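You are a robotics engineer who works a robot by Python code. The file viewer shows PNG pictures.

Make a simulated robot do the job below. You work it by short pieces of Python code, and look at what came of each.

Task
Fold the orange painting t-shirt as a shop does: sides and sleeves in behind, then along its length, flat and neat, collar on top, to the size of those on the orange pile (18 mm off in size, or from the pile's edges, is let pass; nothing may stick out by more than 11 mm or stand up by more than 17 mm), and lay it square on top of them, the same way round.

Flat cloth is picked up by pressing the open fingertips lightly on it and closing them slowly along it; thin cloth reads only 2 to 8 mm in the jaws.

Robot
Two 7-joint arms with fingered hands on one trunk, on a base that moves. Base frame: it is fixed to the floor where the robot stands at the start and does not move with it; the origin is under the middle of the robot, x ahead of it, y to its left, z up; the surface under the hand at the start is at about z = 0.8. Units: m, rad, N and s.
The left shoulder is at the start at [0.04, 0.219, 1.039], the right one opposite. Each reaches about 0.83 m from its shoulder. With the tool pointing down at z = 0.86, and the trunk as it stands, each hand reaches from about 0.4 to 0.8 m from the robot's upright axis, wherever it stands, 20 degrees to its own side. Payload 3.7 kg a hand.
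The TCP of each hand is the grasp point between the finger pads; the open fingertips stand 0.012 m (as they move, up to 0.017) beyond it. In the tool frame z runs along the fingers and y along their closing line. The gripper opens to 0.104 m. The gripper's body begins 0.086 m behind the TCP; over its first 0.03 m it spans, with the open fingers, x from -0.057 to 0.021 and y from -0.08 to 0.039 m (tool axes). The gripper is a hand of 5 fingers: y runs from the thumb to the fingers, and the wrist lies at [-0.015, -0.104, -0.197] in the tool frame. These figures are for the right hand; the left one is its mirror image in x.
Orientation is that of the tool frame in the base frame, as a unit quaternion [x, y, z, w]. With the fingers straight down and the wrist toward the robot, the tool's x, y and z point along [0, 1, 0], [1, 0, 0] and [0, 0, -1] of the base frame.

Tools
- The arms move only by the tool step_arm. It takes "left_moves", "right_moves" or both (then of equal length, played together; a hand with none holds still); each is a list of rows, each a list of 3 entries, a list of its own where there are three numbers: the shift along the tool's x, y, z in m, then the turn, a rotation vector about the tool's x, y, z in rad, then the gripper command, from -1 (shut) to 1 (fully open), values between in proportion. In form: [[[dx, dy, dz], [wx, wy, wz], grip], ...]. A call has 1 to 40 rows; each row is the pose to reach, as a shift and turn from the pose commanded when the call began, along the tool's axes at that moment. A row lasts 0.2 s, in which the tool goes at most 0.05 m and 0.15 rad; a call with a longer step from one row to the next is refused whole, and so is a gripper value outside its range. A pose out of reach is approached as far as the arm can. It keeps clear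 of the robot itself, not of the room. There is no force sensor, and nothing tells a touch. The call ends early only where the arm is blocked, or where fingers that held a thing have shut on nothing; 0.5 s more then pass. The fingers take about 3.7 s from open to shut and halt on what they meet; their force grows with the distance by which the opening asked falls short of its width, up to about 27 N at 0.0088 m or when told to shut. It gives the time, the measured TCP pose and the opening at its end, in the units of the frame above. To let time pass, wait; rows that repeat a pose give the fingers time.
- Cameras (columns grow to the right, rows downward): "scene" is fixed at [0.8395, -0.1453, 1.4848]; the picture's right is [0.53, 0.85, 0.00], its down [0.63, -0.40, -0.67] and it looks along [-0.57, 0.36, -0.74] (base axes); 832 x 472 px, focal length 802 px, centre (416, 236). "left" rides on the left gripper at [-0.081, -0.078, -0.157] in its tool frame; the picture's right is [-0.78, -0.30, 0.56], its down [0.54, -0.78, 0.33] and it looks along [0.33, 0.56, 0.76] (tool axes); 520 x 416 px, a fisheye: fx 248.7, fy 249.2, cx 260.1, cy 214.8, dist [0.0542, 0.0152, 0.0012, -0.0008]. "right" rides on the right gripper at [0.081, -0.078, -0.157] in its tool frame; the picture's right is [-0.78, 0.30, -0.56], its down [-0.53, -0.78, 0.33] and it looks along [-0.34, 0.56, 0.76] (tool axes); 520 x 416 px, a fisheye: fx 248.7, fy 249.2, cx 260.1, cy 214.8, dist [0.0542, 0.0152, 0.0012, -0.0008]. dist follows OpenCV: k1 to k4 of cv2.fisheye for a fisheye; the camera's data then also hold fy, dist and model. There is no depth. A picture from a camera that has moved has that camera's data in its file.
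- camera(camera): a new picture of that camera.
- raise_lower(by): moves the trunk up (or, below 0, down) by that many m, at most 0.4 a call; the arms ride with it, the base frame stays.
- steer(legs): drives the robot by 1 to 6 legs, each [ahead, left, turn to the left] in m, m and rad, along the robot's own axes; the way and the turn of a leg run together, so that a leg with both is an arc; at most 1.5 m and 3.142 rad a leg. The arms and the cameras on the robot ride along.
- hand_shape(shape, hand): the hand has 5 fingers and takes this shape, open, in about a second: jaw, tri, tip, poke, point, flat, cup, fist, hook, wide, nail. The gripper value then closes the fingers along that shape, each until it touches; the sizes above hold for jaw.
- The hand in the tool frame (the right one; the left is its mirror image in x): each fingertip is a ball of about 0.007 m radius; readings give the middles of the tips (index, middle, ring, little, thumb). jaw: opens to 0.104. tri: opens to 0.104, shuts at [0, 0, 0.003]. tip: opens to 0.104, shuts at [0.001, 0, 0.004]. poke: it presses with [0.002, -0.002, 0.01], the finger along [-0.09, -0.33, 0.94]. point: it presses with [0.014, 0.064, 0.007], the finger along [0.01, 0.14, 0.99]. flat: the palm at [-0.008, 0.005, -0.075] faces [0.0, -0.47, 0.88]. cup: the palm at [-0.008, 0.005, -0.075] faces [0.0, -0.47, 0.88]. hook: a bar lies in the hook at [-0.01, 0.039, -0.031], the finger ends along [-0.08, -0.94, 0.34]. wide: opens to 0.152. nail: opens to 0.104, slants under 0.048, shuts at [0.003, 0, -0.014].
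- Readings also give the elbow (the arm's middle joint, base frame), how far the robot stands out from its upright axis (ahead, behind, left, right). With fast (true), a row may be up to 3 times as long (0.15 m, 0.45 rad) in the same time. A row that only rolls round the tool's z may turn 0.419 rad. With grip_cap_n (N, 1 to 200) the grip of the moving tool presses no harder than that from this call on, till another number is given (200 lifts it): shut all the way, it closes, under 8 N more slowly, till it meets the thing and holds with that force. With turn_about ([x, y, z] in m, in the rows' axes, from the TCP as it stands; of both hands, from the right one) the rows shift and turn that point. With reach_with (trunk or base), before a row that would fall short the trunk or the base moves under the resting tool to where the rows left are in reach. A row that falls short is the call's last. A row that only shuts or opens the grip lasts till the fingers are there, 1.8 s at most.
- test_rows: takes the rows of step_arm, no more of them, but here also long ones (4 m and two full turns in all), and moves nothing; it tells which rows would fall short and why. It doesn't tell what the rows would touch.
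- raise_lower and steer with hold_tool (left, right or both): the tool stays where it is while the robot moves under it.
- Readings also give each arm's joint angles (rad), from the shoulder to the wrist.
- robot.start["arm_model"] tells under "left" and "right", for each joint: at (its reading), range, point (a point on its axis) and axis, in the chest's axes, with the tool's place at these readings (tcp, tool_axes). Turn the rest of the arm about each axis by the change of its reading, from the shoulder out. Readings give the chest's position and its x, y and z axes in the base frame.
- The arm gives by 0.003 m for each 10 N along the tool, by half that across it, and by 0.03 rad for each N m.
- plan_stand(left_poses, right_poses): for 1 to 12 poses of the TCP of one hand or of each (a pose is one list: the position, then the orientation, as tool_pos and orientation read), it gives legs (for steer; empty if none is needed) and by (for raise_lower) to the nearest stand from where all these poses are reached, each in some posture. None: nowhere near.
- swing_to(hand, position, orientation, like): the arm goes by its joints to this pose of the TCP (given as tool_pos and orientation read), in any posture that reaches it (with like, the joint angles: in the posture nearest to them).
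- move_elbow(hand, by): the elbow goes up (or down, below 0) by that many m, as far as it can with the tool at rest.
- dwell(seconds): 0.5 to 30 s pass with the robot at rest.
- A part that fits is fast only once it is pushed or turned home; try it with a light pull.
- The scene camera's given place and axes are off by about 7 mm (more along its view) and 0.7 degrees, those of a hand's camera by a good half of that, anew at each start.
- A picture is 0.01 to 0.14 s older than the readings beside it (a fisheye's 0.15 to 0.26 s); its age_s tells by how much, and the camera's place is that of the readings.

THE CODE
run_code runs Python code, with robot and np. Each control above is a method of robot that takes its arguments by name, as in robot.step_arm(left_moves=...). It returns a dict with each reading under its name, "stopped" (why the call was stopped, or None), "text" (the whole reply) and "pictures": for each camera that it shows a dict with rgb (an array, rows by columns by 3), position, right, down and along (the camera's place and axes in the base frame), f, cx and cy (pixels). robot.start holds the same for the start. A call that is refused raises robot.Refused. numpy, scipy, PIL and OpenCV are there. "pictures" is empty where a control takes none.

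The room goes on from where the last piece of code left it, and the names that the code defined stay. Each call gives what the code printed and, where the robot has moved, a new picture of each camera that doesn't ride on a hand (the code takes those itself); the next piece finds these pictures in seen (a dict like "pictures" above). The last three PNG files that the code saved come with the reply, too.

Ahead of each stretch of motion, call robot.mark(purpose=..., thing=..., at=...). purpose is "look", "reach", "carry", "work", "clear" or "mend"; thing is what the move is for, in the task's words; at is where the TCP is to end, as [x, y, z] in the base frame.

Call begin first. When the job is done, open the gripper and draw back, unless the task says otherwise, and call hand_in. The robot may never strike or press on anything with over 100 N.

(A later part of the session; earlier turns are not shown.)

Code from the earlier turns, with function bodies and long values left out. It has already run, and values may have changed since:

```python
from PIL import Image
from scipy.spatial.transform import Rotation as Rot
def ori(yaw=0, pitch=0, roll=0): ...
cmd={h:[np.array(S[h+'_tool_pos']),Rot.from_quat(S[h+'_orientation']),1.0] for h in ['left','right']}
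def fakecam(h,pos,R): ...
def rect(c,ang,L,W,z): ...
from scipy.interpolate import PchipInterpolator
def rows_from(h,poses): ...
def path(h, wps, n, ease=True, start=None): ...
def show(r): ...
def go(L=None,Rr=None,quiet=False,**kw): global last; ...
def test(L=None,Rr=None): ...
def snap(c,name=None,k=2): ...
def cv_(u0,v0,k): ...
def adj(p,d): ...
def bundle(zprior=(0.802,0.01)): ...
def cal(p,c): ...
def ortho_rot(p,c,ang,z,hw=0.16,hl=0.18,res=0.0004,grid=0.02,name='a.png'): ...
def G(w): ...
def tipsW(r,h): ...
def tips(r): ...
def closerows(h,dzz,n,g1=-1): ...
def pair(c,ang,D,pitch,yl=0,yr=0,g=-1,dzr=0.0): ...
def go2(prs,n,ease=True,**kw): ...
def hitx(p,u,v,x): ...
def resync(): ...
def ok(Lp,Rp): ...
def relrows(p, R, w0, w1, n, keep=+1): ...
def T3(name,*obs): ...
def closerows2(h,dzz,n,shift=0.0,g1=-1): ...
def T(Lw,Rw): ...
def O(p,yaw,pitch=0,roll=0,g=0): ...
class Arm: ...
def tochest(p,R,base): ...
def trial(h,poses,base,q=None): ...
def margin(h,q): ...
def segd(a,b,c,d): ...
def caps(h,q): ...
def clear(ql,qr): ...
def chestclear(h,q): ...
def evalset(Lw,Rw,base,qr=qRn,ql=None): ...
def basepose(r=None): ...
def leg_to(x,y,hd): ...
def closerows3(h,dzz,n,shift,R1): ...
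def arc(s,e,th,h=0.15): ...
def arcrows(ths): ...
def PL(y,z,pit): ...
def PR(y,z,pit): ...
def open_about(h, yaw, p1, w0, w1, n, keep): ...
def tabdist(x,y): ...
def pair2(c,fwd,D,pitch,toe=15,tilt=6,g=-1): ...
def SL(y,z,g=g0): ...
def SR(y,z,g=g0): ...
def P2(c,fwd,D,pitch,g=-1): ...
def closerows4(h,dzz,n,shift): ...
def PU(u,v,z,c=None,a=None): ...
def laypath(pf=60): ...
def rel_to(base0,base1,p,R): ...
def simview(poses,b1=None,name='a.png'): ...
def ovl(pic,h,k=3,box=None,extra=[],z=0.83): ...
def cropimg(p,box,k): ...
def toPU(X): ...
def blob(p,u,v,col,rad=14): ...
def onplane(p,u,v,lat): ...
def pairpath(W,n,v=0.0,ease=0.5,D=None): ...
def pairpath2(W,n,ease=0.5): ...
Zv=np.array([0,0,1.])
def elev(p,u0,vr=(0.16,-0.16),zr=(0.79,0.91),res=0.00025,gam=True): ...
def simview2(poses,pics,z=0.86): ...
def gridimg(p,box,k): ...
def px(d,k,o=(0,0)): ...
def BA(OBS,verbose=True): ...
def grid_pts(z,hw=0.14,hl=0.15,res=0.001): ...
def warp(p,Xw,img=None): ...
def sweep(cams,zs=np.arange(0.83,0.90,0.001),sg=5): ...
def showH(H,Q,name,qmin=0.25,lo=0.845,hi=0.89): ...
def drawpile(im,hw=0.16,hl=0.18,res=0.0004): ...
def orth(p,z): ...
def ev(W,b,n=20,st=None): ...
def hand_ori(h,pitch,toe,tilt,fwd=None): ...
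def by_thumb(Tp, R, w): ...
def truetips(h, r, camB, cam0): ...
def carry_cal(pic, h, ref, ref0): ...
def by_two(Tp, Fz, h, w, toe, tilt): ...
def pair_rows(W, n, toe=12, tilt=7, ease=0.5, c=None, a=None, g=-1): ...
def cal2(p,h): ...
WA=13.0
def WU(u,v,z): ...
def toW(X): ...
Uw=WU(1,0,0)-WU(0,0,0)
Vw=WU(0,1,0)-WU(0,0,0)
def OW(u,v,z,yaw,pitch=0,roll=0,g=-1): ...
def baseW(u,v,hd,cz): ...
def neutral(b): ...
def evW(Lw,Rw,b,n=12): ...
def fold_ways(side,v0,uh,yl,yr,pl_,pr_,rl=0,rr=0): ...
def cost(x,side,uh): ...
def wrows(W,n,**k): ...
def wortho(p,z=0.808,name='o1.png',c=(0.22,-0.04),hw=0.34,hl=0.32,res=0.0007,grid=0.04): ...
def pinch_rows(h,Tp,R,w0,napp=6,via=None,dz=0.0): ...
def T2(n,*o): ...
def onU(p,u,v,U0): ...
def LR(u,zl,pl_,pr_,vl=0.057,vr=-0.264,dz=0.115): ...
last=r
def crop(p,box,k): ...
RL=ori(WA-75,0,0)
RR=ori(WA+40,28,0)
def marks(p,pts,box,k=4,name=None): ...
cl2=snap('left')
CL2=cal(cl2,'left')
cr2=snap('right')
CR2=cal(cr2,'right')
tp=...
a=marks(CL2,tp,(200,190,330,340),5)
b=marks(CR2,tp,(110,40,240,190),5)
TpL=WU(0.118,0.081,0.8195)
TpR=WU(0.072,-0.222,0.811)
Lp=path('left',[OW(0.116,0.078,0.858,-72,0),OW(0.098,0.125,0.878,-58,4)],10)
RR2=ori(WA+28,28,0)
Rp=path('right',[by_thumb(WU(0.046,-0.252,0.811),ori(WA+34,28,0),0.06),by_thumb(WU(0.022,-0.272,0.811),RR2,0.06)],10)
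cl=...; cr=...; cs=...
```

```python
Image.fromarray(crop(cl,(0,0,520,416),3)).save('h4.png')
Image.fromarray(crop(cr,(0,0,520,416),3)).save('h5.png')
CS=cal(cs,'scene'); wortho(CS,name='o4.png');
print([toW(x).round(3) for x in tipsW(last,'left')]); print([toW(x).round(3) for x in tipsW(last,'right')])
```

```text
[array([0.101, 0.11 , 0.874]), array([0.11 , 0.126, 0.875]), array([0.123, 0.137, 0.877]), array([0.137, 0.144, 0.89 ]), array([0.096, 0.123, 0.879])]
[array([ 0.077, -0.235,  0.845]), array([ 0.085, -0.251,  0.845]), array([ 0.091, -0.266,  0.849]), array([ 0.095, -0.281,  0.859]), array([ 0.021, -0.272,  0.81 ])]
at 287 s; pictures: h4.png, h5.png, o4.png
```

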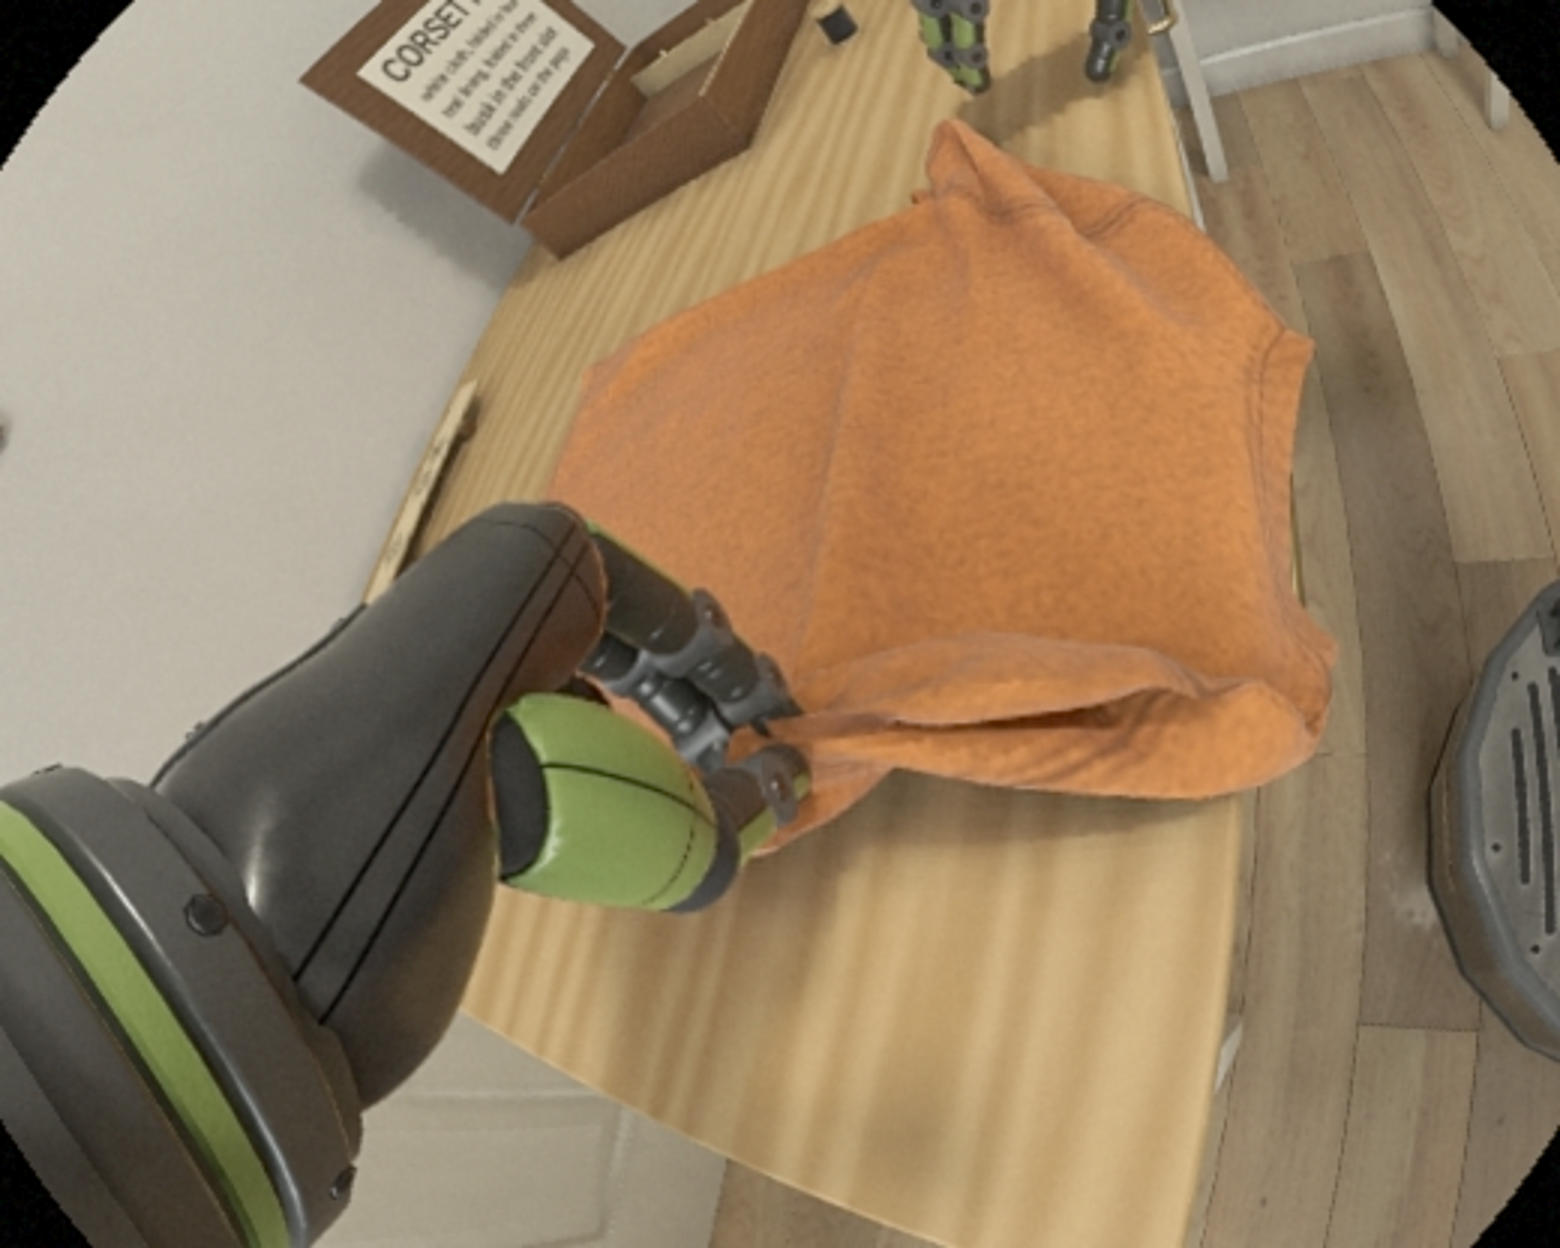

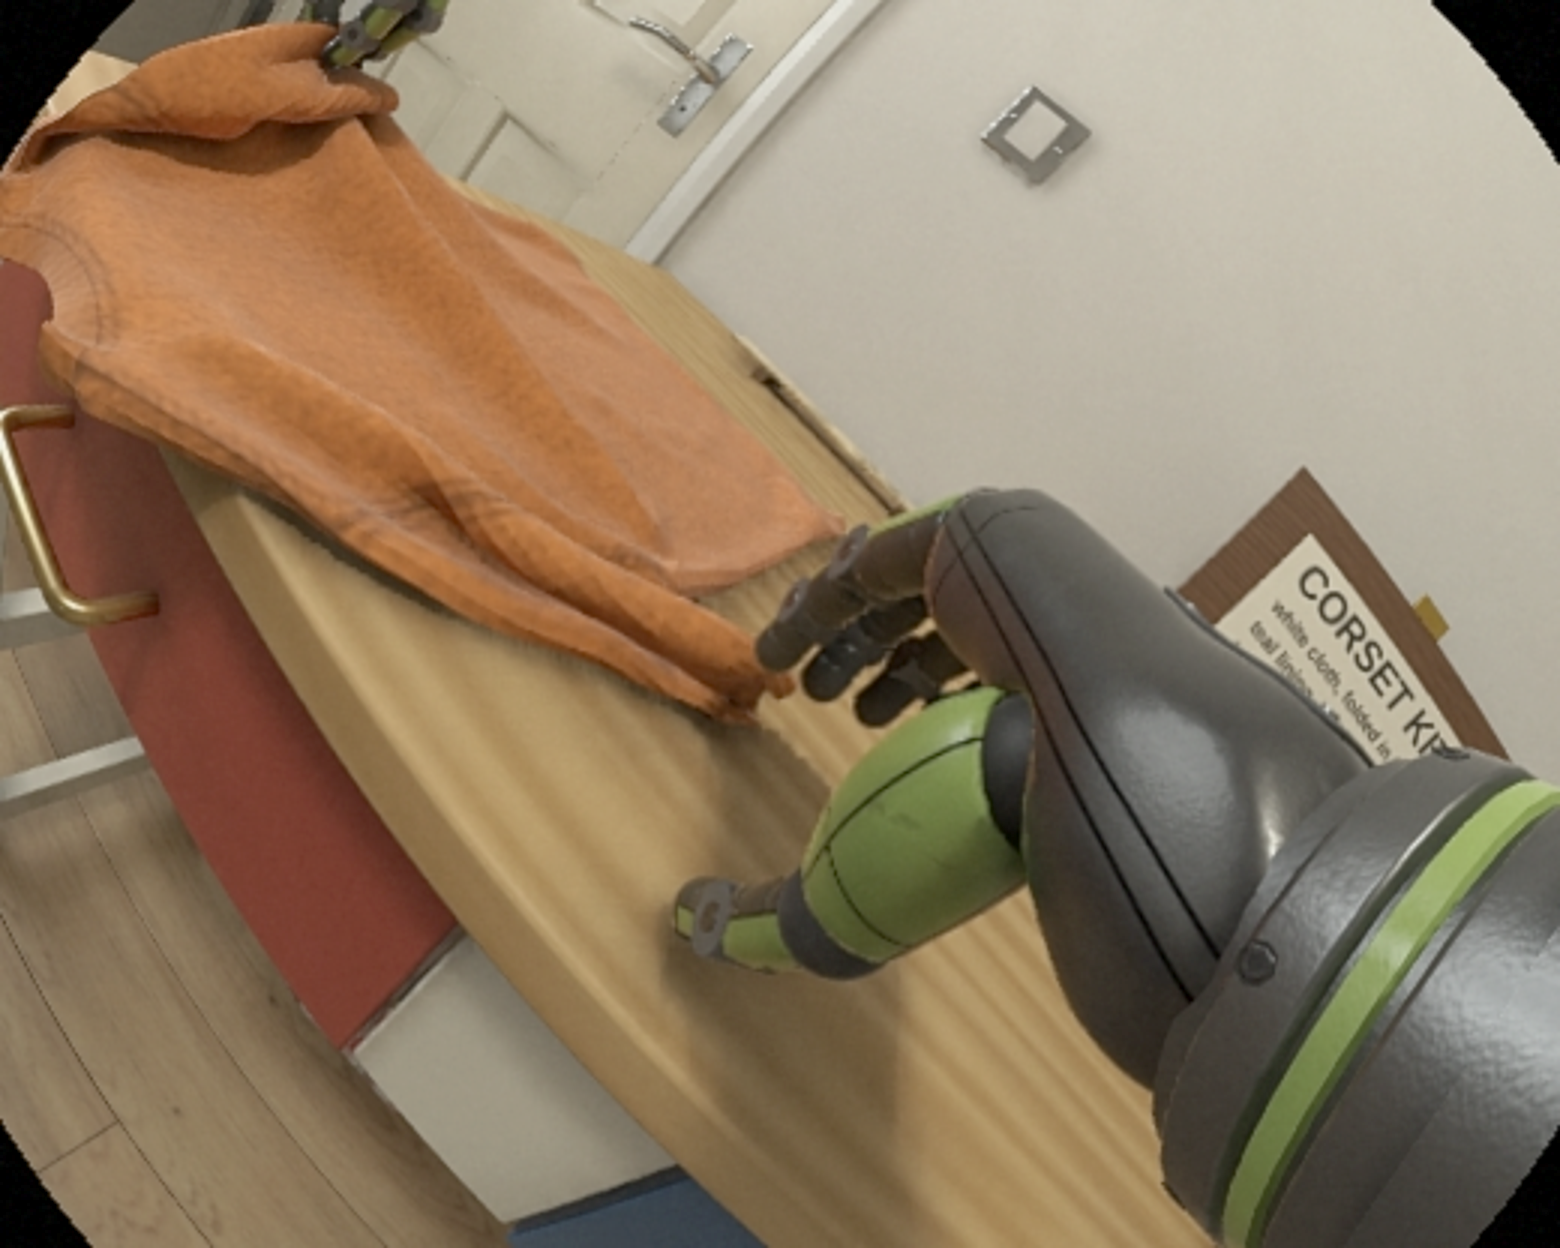

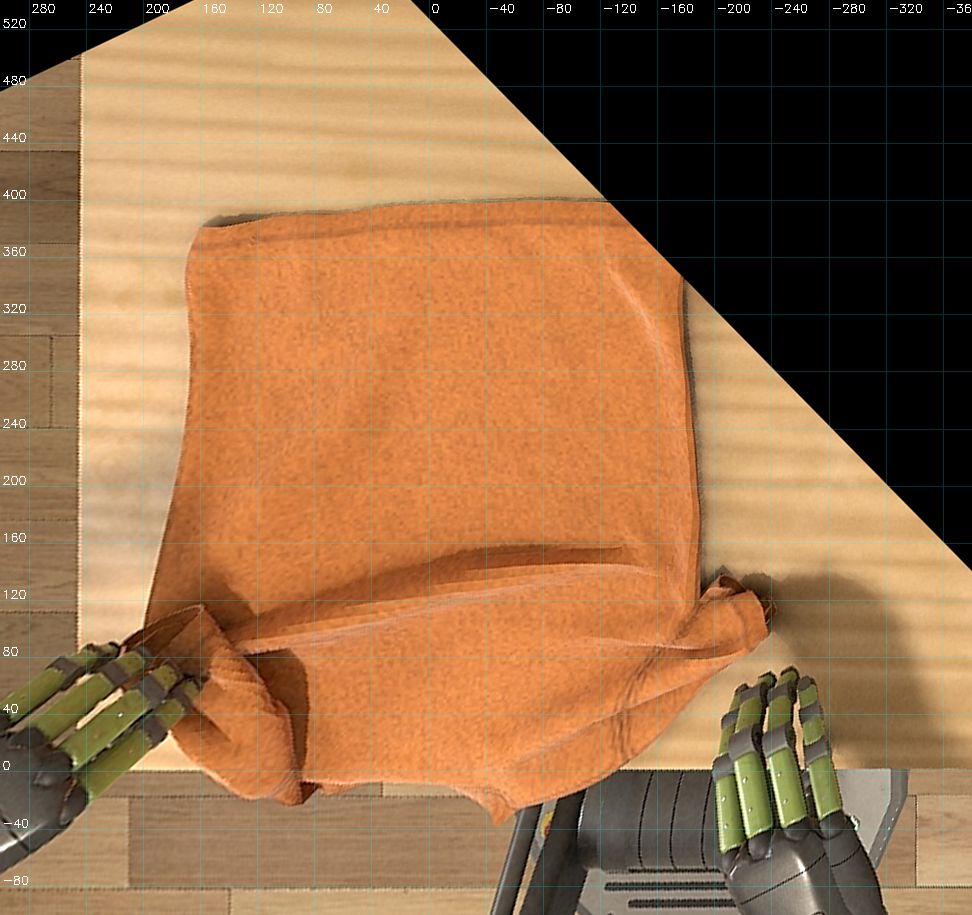

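```python
p0=toW(cmd['left'][0])
Lp=path('left',[OW(0.112,0.112,0.832,-58,4,0,-1)],4)
Lp+=relrows(Lp[-1][0],Lp[-1][1],0.0,0.036,3,keep=0)
Lp+=path('left',[OW(0.116,0.116,0.875,-52,5,0,G(0.04)),OW(0.21,0.135,0.93,-10,12,0,G(0.05))],9,start=Lp[-1])
Rp=path('right',[OW(0.075,-0.24,0.875,24,25,0,G(0.058)),OW(0.21,-0.15,0.93,10,12,0,G(0.05))],len(Lp))
if ok(Lp,Rp):
    robot.mark(purpose='mend',thing='orange t-shirt',at=[float(x) for x in Lp[-1][0]])
    go(Lp,Rp)
    cs=snap('scene'); cl=snap('left'); cr=snap('right')
    Image.fromarray(np.hstack([crop(cl,(0,0,520,416),2),crop(cr,(0,0,520,416),2)])).resize((1872,749)).save('h6.png')
```

```text
left [0.3806 0.338  0.9294] err [ 0.0001  0.0008 -0.0006] [-0.004 -0.001 -0.005] w 0.0488 elbow [-0.0132, 0.4929, 1.1638]
right [0.4442 0.0593 0.9294] err [-0.0004 -0.0002 -0.0006] [-0.001  0.002  0.001] w 0.0508 elbow [0.1052, -0.198, 1.017]
t 291.6 stopped None chest [-0.2233, 0.0544, 1.216]
at 292 s; pictures: scene, h6.png
```

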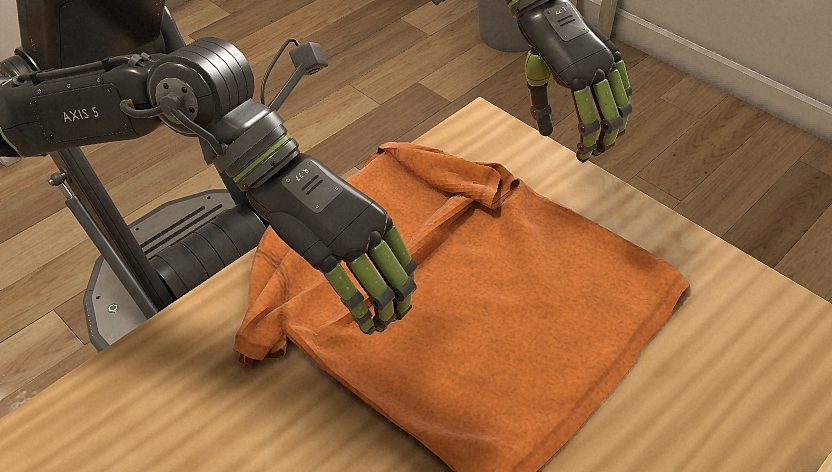

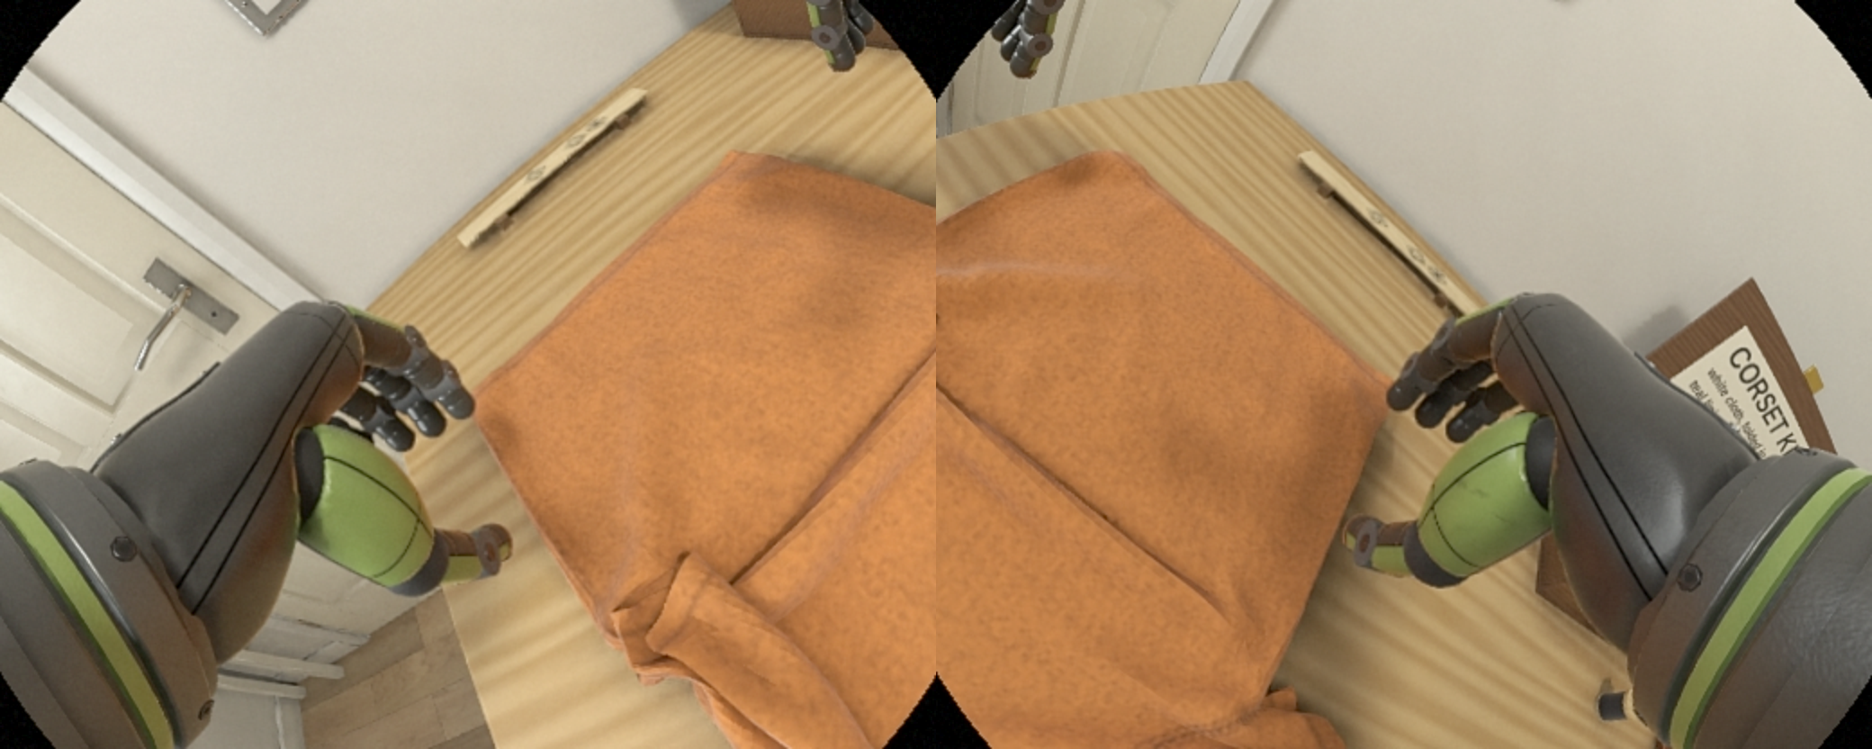

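```python
CS=cal(cs,'scene'); CL=cal(cl,'left'); CR=cal(cr,'right')
a=wortho(CL,0.806,None,c=(0.30,0.0),hw=0.24,hl=0.14,res=0.0006); b=wortho(CR,0.806,None,c=(0.30,0.0),hw=0.24,hl=0.14,res=0.0006); c_=wortho(CS,0.806,None,c=(0.30,0.0),hw=0.24,hl=0.14,res=0.0006)
Image.fromarray(np.vstack([np.hstack([a,b]),np.hstack([c_,c_*0])])).save('o6.png')
def hp(u,z,pitch,v0=-0.02,D=0.28,toe=8,tilt=3): return pair2(WU(u,v0,z),WA,D,pitch,toe,tilt)
for td in (0.33,0.36):
  for cz in (1.04,1.08,1.12):
    for nm,ws,tdd in (('pick',[(0.39,0.81,5),(0.3,0.92,15),(0.16,1.06,35)],td),('hang',[(-0.03,1.06,35),(-0.03,1.24,50),(0.2,1.0,30)],td+0.19),('lay',[(0.2,1.0,30),(0.33,0.88,18),(0.44,0.815,10)],td-0.03)):
        P=[hp(*w) for w in ws]
        print(td,cz,nm,np.round(evW([p[0] for p in P],[p[1] for p in P],baseW(-tdd,-0.02,0,cz)),3))
```

```text
0.33 1.04 pick [0.    0.212 0.108 0.144]
0.33 1.04 hang [0.    0.212 0.108 0.136]
0.33 1.04 lay [0.    0.224 0.108 0.163]
0.33 1.08 pick [0.    0.159 0.108 0.144]
0.33 1.08 hang [0.    0.159 0.108 0.131]
0.33 1.08 lay [0.    0.194 0.108 0.163]
0.33 1.12 pick [0.    0.125 0.108 0.144]
0.33 1.12 hang [0.    0.125 0.108 0.126]
0.33 1.12 lay [0.    0.185 0.108 0.163]
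0.36 1.04 pick [0.    0.315 0.108 0.173]
0.36 1.04 hang [0.    0.315 0.108 0.165]
0.36 1.04 lay [0.    0.333 0.108 0.193]
0.36 1.08 pick [0.    0.265 0.108 0.173]
0.36 1.08 hang [0.    0.265 0.108 0.159]
0.36 1.08 lay [0.    0.305 0.108 0.193]
0.36 1.12 pick [0.    0.234 0.108 0.173]
0.36 1.12 hang [0.    0.234 0.108 0.155]
0.36 1.12 lay [0.002 0.096 0.108 0.192]
at 292 s; pictures: o6.png
```

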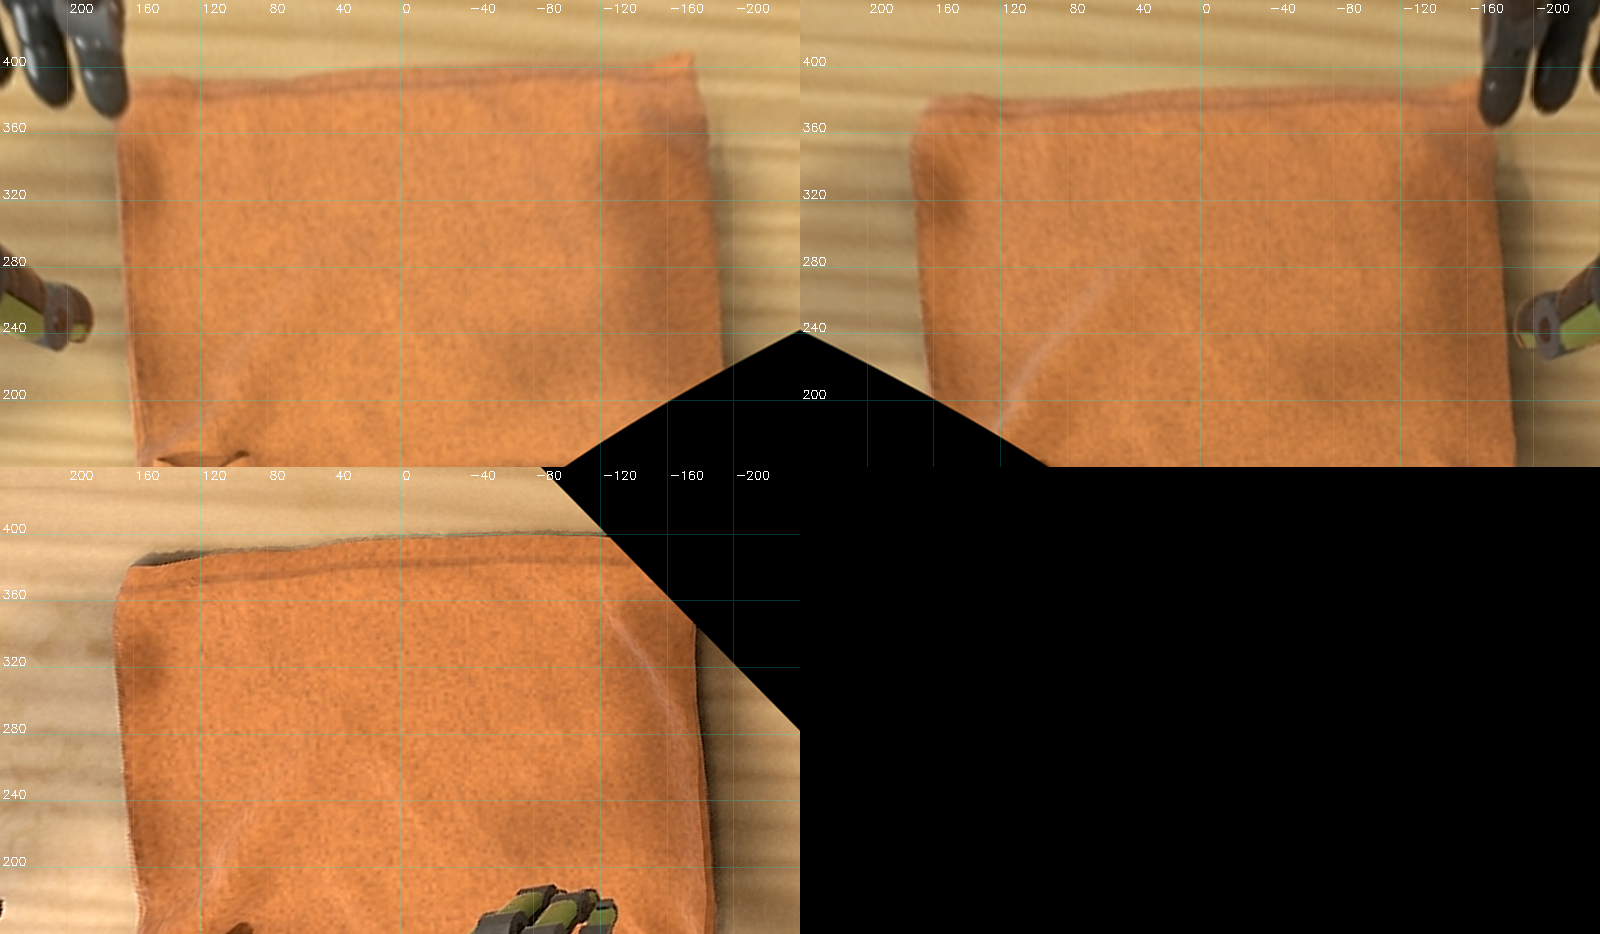

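```python
for td in (0.33,0.35):
  for cz in (1.04,1.08):
    for toe,pt in ((8,50),(20,40),(30,30),(30,50),(40,30)):
        P=[hp(0.39,0.81,5),hp(0.3,0.92,15),hp(0.16,1.06,25,toe=(8+toe)/2),hp(-0.02,1.22,pt,toe=toe)]
        print(td,cz,toe,pt,np.round(evW([p[0] for p in P],[p[1] for p in P],baseW(-td,-0.02,0,cz),20),3))
    P=[hp(0.2,1.0,30),hp(0.44,0.815,10)]; print('lay',np.round(evW([p[0] for p in P],[p[1] for p in P],baseW(-td,-0.02,0,cz)),3))
```

```text
0.33 1.04 8 50 [0.    0.035 0.108 0.039]
0.33 1.04 20 40 [0.    0.169 0.108 0.062]
0.33 1.04 30 30 [0.    0.264 0.108 0.082]
0.33 1.04 30 50 [0.    0.08  0.108 0.025]
0.33 1.04 40 30 [0.    0.293 0.108 0.078]
lay [0.    0.333 0.108 0.193]
0.33 1.08 8 50 [0.056 0.077 0.09  0.04 ]
0.33 1.08 20 40 [0.    0.04  0.108 0.026]
0.33 1.08 30 30 [0.    0.149 0.108 0.05 ]
0.33 1.08 30 50 [0.035 0.056 0.108 0.015]
0.33 1.08 40 30 [0.    0.181 0.108 0.046]
lay [0.    0.305 0.108 0.193]
0.35 1.04 8 50 [0.    0.054 0.108 0.043]
0.35 1.04 20 40 [0.    0.202 0.108 0.071]
0.35 1.04 30 30 [0.    0.313 0.108 0.094]
0.35 1.04 30 50 [0.    0.103 0.108 0.032]
0.35 1.04 40 30 [0.    0.344 0.108 0.09 ]
lay [0.012 0.16  0.108 0.209]
0.35 1.08 8 50 [0.048 0.074 0.093 0.04 ]
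0.35 1.08 20 40 [0.    0.072 0.108 0.037]
0.35 1.08 30 30 [0.    0.197 0.108 0.062]
0.35 1.08 30 50 [0.029 0.063 0.108 0.023]
0.35 1.08 40 30 [0.    0.23  0.108 0.058]
lay [0.02  0.265 0.108 0.209]
at 292 s; pictures: none, as the robot has not moved
```

```python
b=baseW(-0.33,-0.03,0,1.04); leg=leg_to(b[0],b[1],b[2]); print(leg)
robot.mark(purpose='mend',thing='hem of the orange t-shirt',at=[float(x) for x in WU(0.37,0.14,0.81)])
r=robot.steer(legs=[leg]); last=r; print(r['stopped'],basepose(),toW(np.array([*basepose()[:2],0])))
r=robot.raise_lower(by=1.04-r['chest position'][2],hold_tool='both'); last=r; print(r['stopped']); resync(); show(r)
print(toW(cmd['left'][0]),toW(cmd['right'][0]))
cs=snap('scene'); cl=snap('left'); cr=snap('right')
CS=cal(cs,'scene'); CL=cal(cl,'left'); CR=cal(cr,'right')
a=wortho(CL,0.806,None,c=(0.33,0.0),hw=0.24,hl=0.11,res=0.0006); b_=wortho(CR,0.806,None,c=(0.33,0.0),hw=0.24,hl=0.11,res=0.0006)
Image.fromarray(np.hstack([a,b_])).save('o7.png')
```

```text
[0.11657094640914085, -0.02430721288202796, -0.00510719724073717]
None (-0.1062, 0.0563, np.float64(12.948846169956605), 1.216) [-0.32739919 -0.02920727  0.        ]
None
left [ 0.001  -0.0009 -0.0001]
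right [-0.0001  0.0005 -0.0005]
left [0.5014 0.3382 0.9298] err [-0.001   0.0009  0.0001] [0. 0. 0.] w 0.0488 elbow [0.1071, 0.501, 1.0749]
right [0.5643 0.0596 0.9304] err [ 0.0001 -0.0005  0.0005] [0. 0. 0.] w 0.0508 elbow [0.2751, -0.178, 0.924]
t 296.9 stopped None chest [-0.1049, 0.0573, 1.0384]
[0.32882223 0.10773445 0.92973262] [ 0.32665403 -0.1763531   0.92986301]
at 297 s; pictures: scene, o7.png
```

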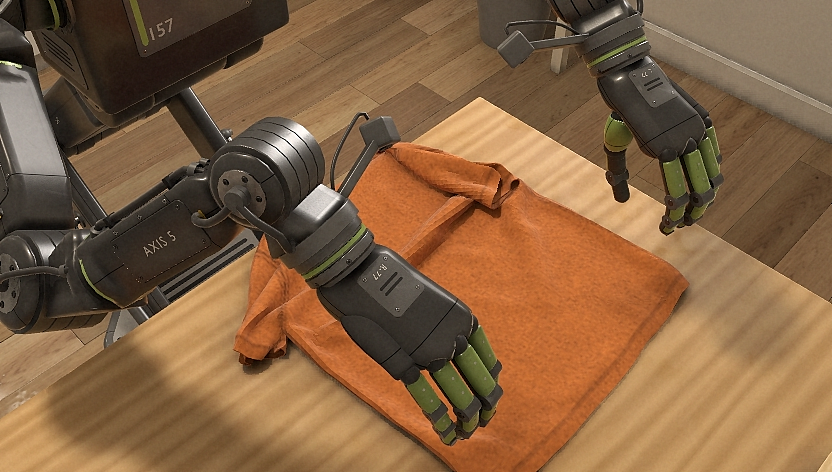

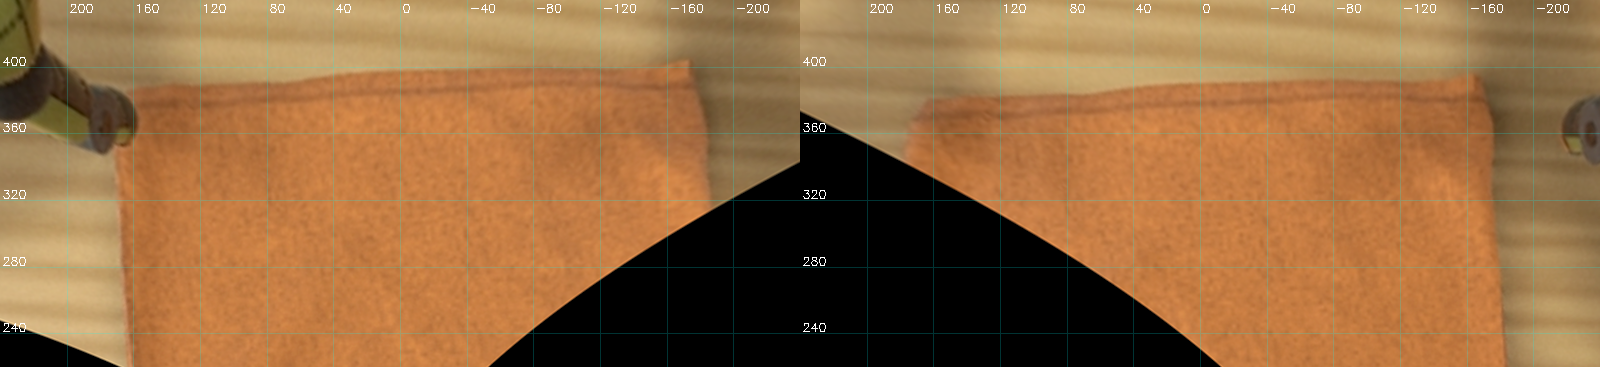

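```python
RL=ori(WA-3,0,0); RR=ori(WA+8,0,0)
Lp=pinch_rows('left',WU(0.354,0.141,0.8102),RL,0.042,napp=8); Rp=pinch_rows('right',WU(0.366,-0.146,0.8102),RR,0.042,napp=8)
if ok(Lp,Rp):
    robot.mark(purpose='mend',thing='hem of the orange t-shirt',at=[float(x) for x in Lp[-1][0]])
    go(Lp,Rp)
    print([toW(x).round(3) for x in tipsW(last,'left')]); print([toW(x).round(3) for x in tipsW(last,'right')])
    cl=snap('left'); cr=snap('right')
    Image.fromarray(np.hstack([crop(cl,(150,170,400,380),3),crop(cr,(120,170,370,380),3)])).save('h8.png')
```

```text
left [0.5277 0.3771 0.8168] err [-0.0001  0.0002  0.0041] [-0.004 -0.002  0.003] w 0.0 elbow [0.1401, 0.4641, 1.0308]
right [0.6037 0.1014 0.8133] err [ 0.0001 -0.0001  0.0006] [ 0.002  0.003 -0.001] w 0.0 elbow [0.277, -0.1101, 0.9311]
t 301.6 stopped None chest [-0.1058, 0.0572, 1.0374]
[array([0.367, 0.134, 0.811]), array([0.365, 0.151, 0.811]), array([0.365, 0.169, 0.816]), array([0.366, 0.184, 0.828]), array([0.358, 0.143, 0.814])]
[array([ 0.378, -0.138,  0.81 ]), array([ 0.378, -0.154,  0.809]), array([ 0.379, -0.172,  0.813]), array([ 0.382, -0.186,  0.825]), array([ 0.373, -0.145,  0.81 ])]
at 302 s; pictures: scene, h8.png
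```

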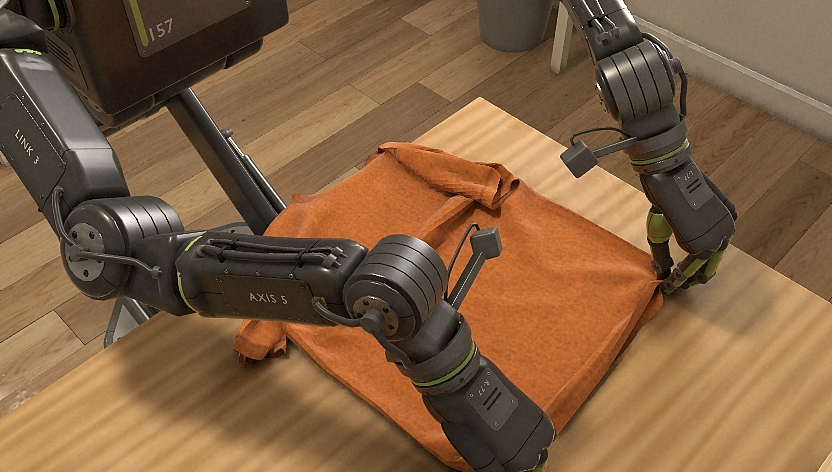

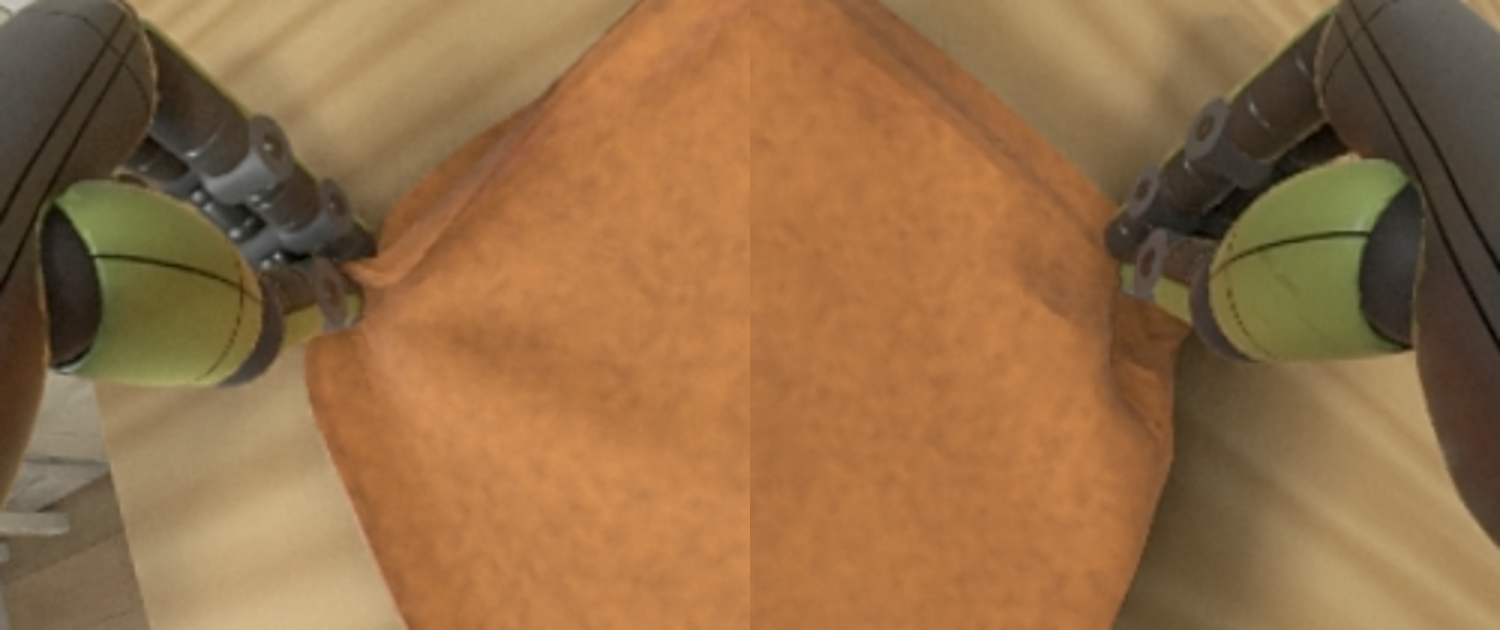

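```python
Image.fromarray(np.hstack([crop(cr,(200,200,330,330),7),crop(cl,(330,0,460,130),7)])).save('h9.png')
print(last['right_fingertips'],last['left_fingertips'])
```

```text
[[0.0063, 0.0049, 0.0038], [-0.0094, 0.0027, 0.0047], [-0.0273, 0.0004, 0.0007], [-0.0422, 0.002, -0.0119], [0.0002, -0.0018, 0.0036]] [[-0.0068, 0.0046, 0.0056], [0.0104, 0.0015, 0.0054], [0.028, 0.0006, 0.0007], [0.0433, 0.0013, -0.011], [0.0019, -0.0042, 0.0031]]
at 302 s; pictures: h9.png
```

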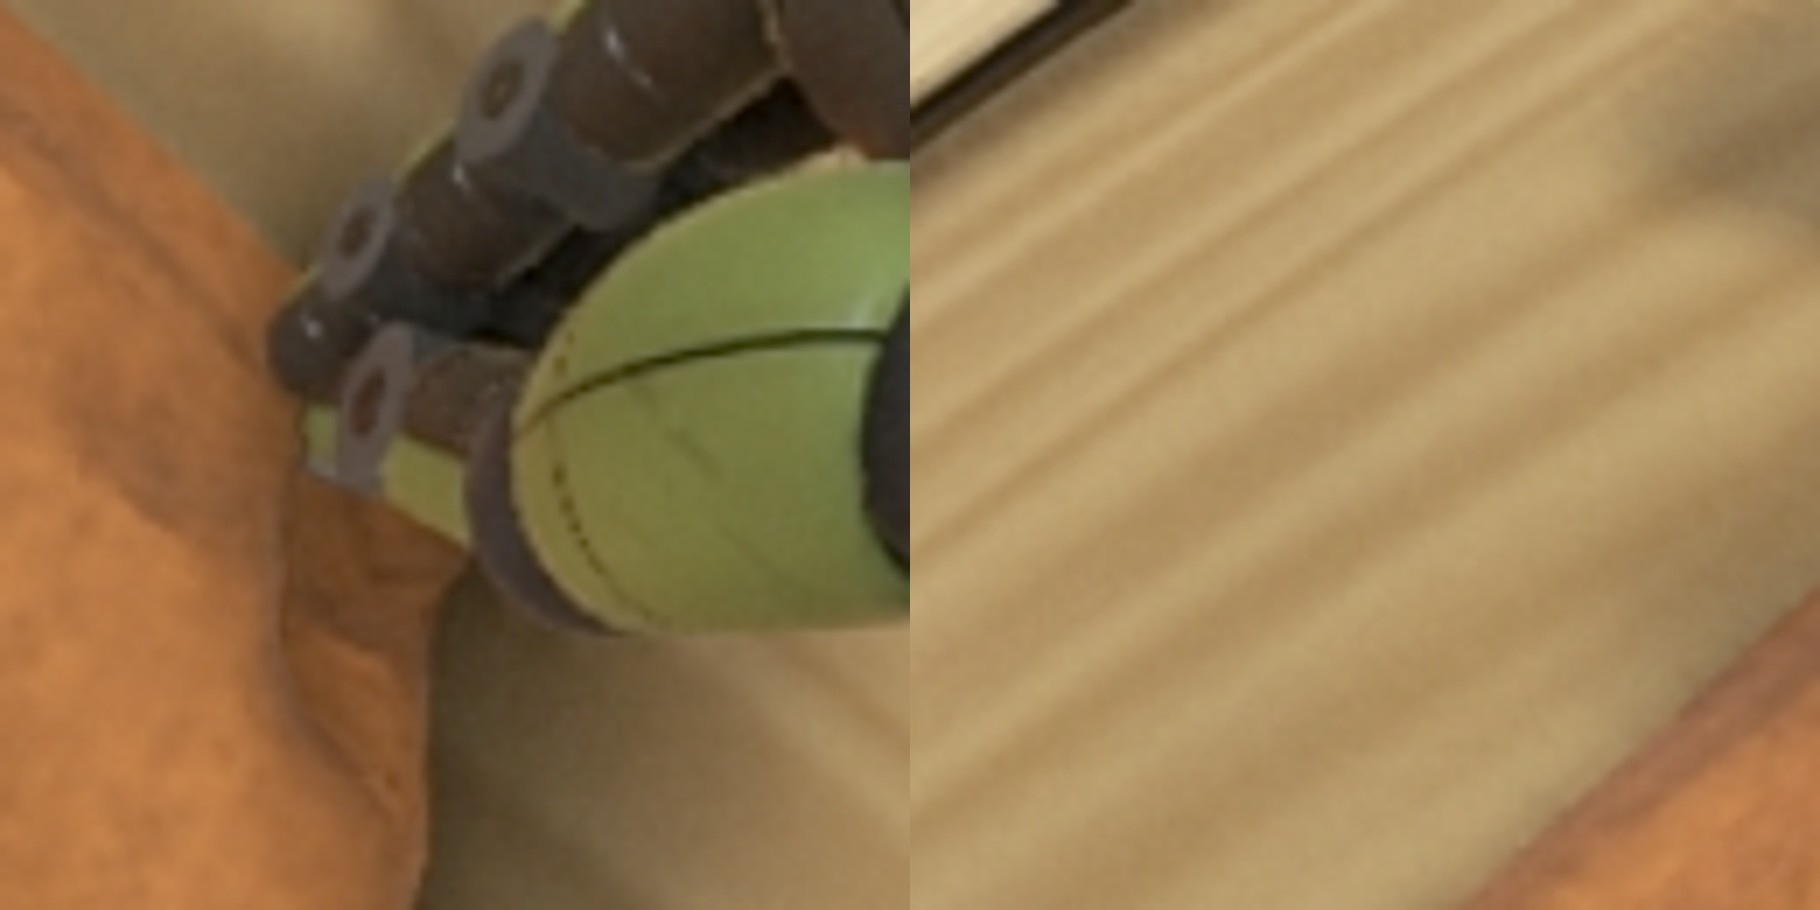

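```python
Tp=WU(0.363,-0.146,0.807)
Rp=[by_thumb(Tp+Zv*0.012+Uw*0.004,RR,0.004),by_thumb(Tp+Zv*0.016,RR,0.016),by_thumb(Tp+Zv*0.016,RR,0.028),by_thumb(Tp+Zv*0.014,RR,0.038),by_thumb(Tp+Zv*0.009,RR,0.042),by_thumb(Tp+Zv*0.003,RR,0.042),by_thumb(Tp,RR,0.042)]
for w in np.linspace(0.042,0.002,9)[1:]: Rp.append(by_thumb(Tp,RR,w))
Rp.append((Rp[-1][0],RR,-1))
pl=cmd['left'][0]+Zv*0.004
Lp=[(pl,RL,-1)]*len(Rp)
if ok(Lp,Rp):
    robot.mark(purpose='mend',thing='hem of the orange t-shirt',at=[float(x) for x in Rp[-1][0]])
    go(Lp,Rp)
    print([toW(x).round(3) for x in tipsW(last,'right')])
    cl=snap('left'); cr=snap('right')
    Image.fromarray(np.hstack([crop(cl,(150,170,400,380),3),crop(cr,(120,170,370,380),3)])).save('h10.png')
```

```text
left [0.5273 0.3783 0.8171] err [-0.0005  0.0014  0.0004] [-0.004 -0.002  0.003] w 0.0 elbow [0.1401, 0.4641, 1.0308]
right [0.6005 0.1016 0.8112] err [-0.0002  0.0007  0.0017] [-0.002  0.004 -0.001] w 0.0053 elbow [0.2759, -0.1122, 0.9261]
t 305.8 stopped None chest [-0.1056, 0.0577, 1.0374]
[array([ 0.379, -0.138,  0.808]), array([ 0.383, -0.153,  0.807]), array([ 0.38 , -0.17 ,  0.811]), array([ 0.385, -0.185,  0.822]), array([ 0.373, -0.146,  0.813])]
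at 306 s; pictures: scene, h10.png
```

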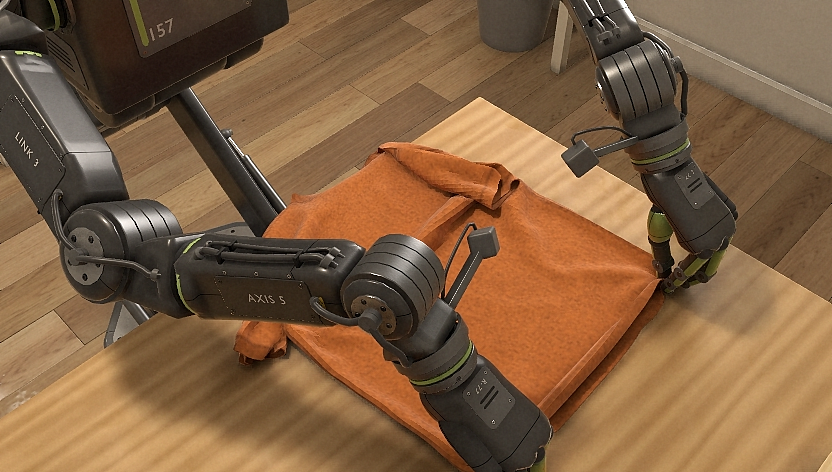

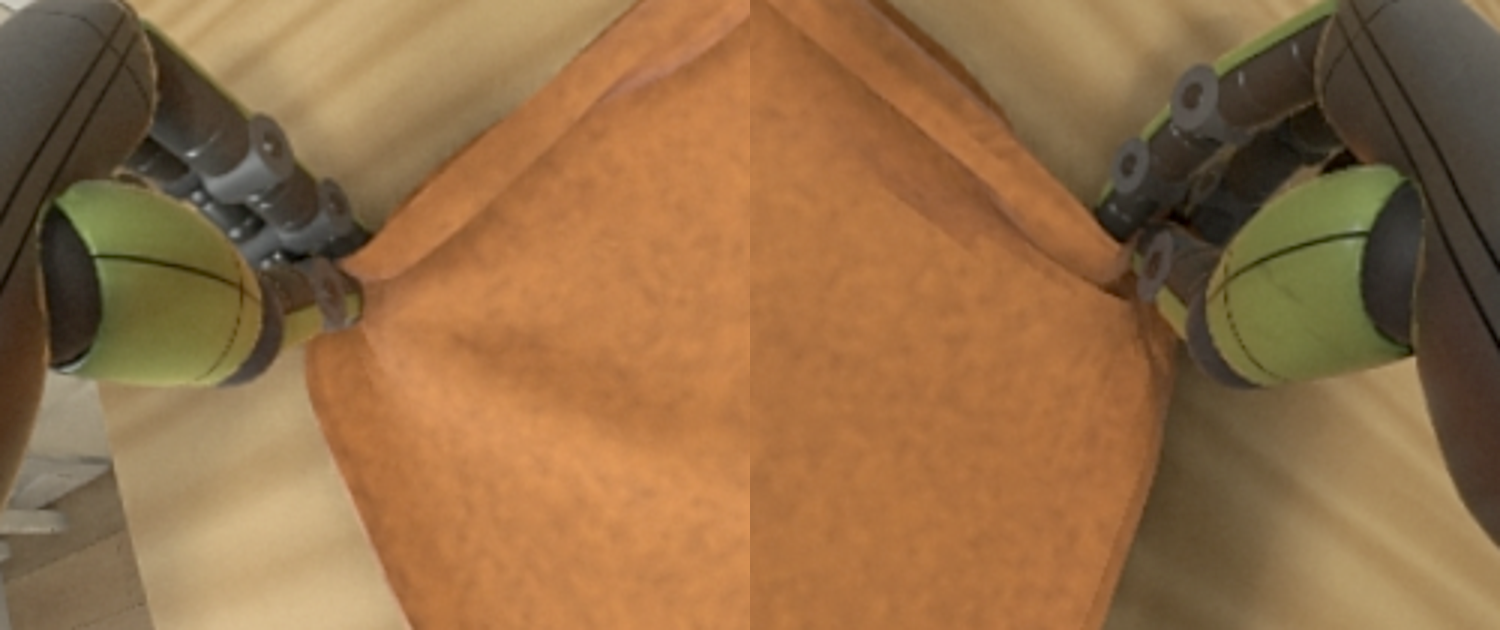

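```python
def hrows(W,n,ease=0.5,g=-1,dzR=0.0):
    # rows: u,v,z,pitch,toe,D,fwd(rel)
    W=np.array(W,float); d=np.linalg.norm(np.diff(W[:,:3],axis=0),axis=1)+np.abs(np.diff(W[:,3]))*0.002+1e-4
    s=np.r_[0,np.cumsum(d)]/d.sum(); t=np.arange(1,n+1)/n; t=(1-ease)*t+ease*t*t*(3-2*t)
    F=PchipInterpolator(s,W)(t); PP=[pair2(WU(*x[:3]),WA+x[6],x[5],x[3],x[4],0,g) for x in F]
    return [p[0] for p in PP],[(p[1][0]+Zv*dzR,p[1][1],p[1][2]) for p in PP]
pl=toW(cmd['left'][0]); pr=toW(cmd['right'][0]); print(pl,pr,np.linalg.norm(pl-pr))
c0=(pl+pr)/2; D0=float(np.linalg.norm((pl-pr)[:2]))
Wp=[[c0[0],c0[1],0.817,0,5.5,D0,2],[0.335,-0.003,0.865,8,7,D0,1.5],[0.25,-0.01,0.96,18,11,D0,1]]
Lp,Rp=hrows(Wp,9,dzR=-0.004)
if ok(Lp,Rp):
    robot.mark(purpose='mend',thing='orange t-shirt',at=[float(x) for x in WU(-0.03,0.10,1.22)])
    go(Lp,Rp)
    cl=snap('left'); cr=snap('right')
    Image.fromarray(np.hstack([crop(cl,(0,0,520,416),2),crop(cr,(0,0,520,416),2)])).resize((1872,749)).save('h11.png')
```

```text
[0.36248835 0.14055514 0.8167    ] [ 0.37141728 -0.14481703  0.8095    ] 0.2856025960624279
left [0.4168 0.3439 0.9594] err [-0.0007  0.0005 -0.0006] [-0.     0.003 -0.002] w 0.0 elbow [0.0503, 0.5449, 1.083]
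right [0.487  0.0662 0.9554] err [ 0.0004 -0.0002 -0.0006] [0.005 0.005 0.003] w 0.0 elbow [0.2641, -0.195, 0.9041]
t 309.6 stopped None chest [-0.1057, 0.0575, 1.0396]
at 310 s; pictures: scene, h11.png
```

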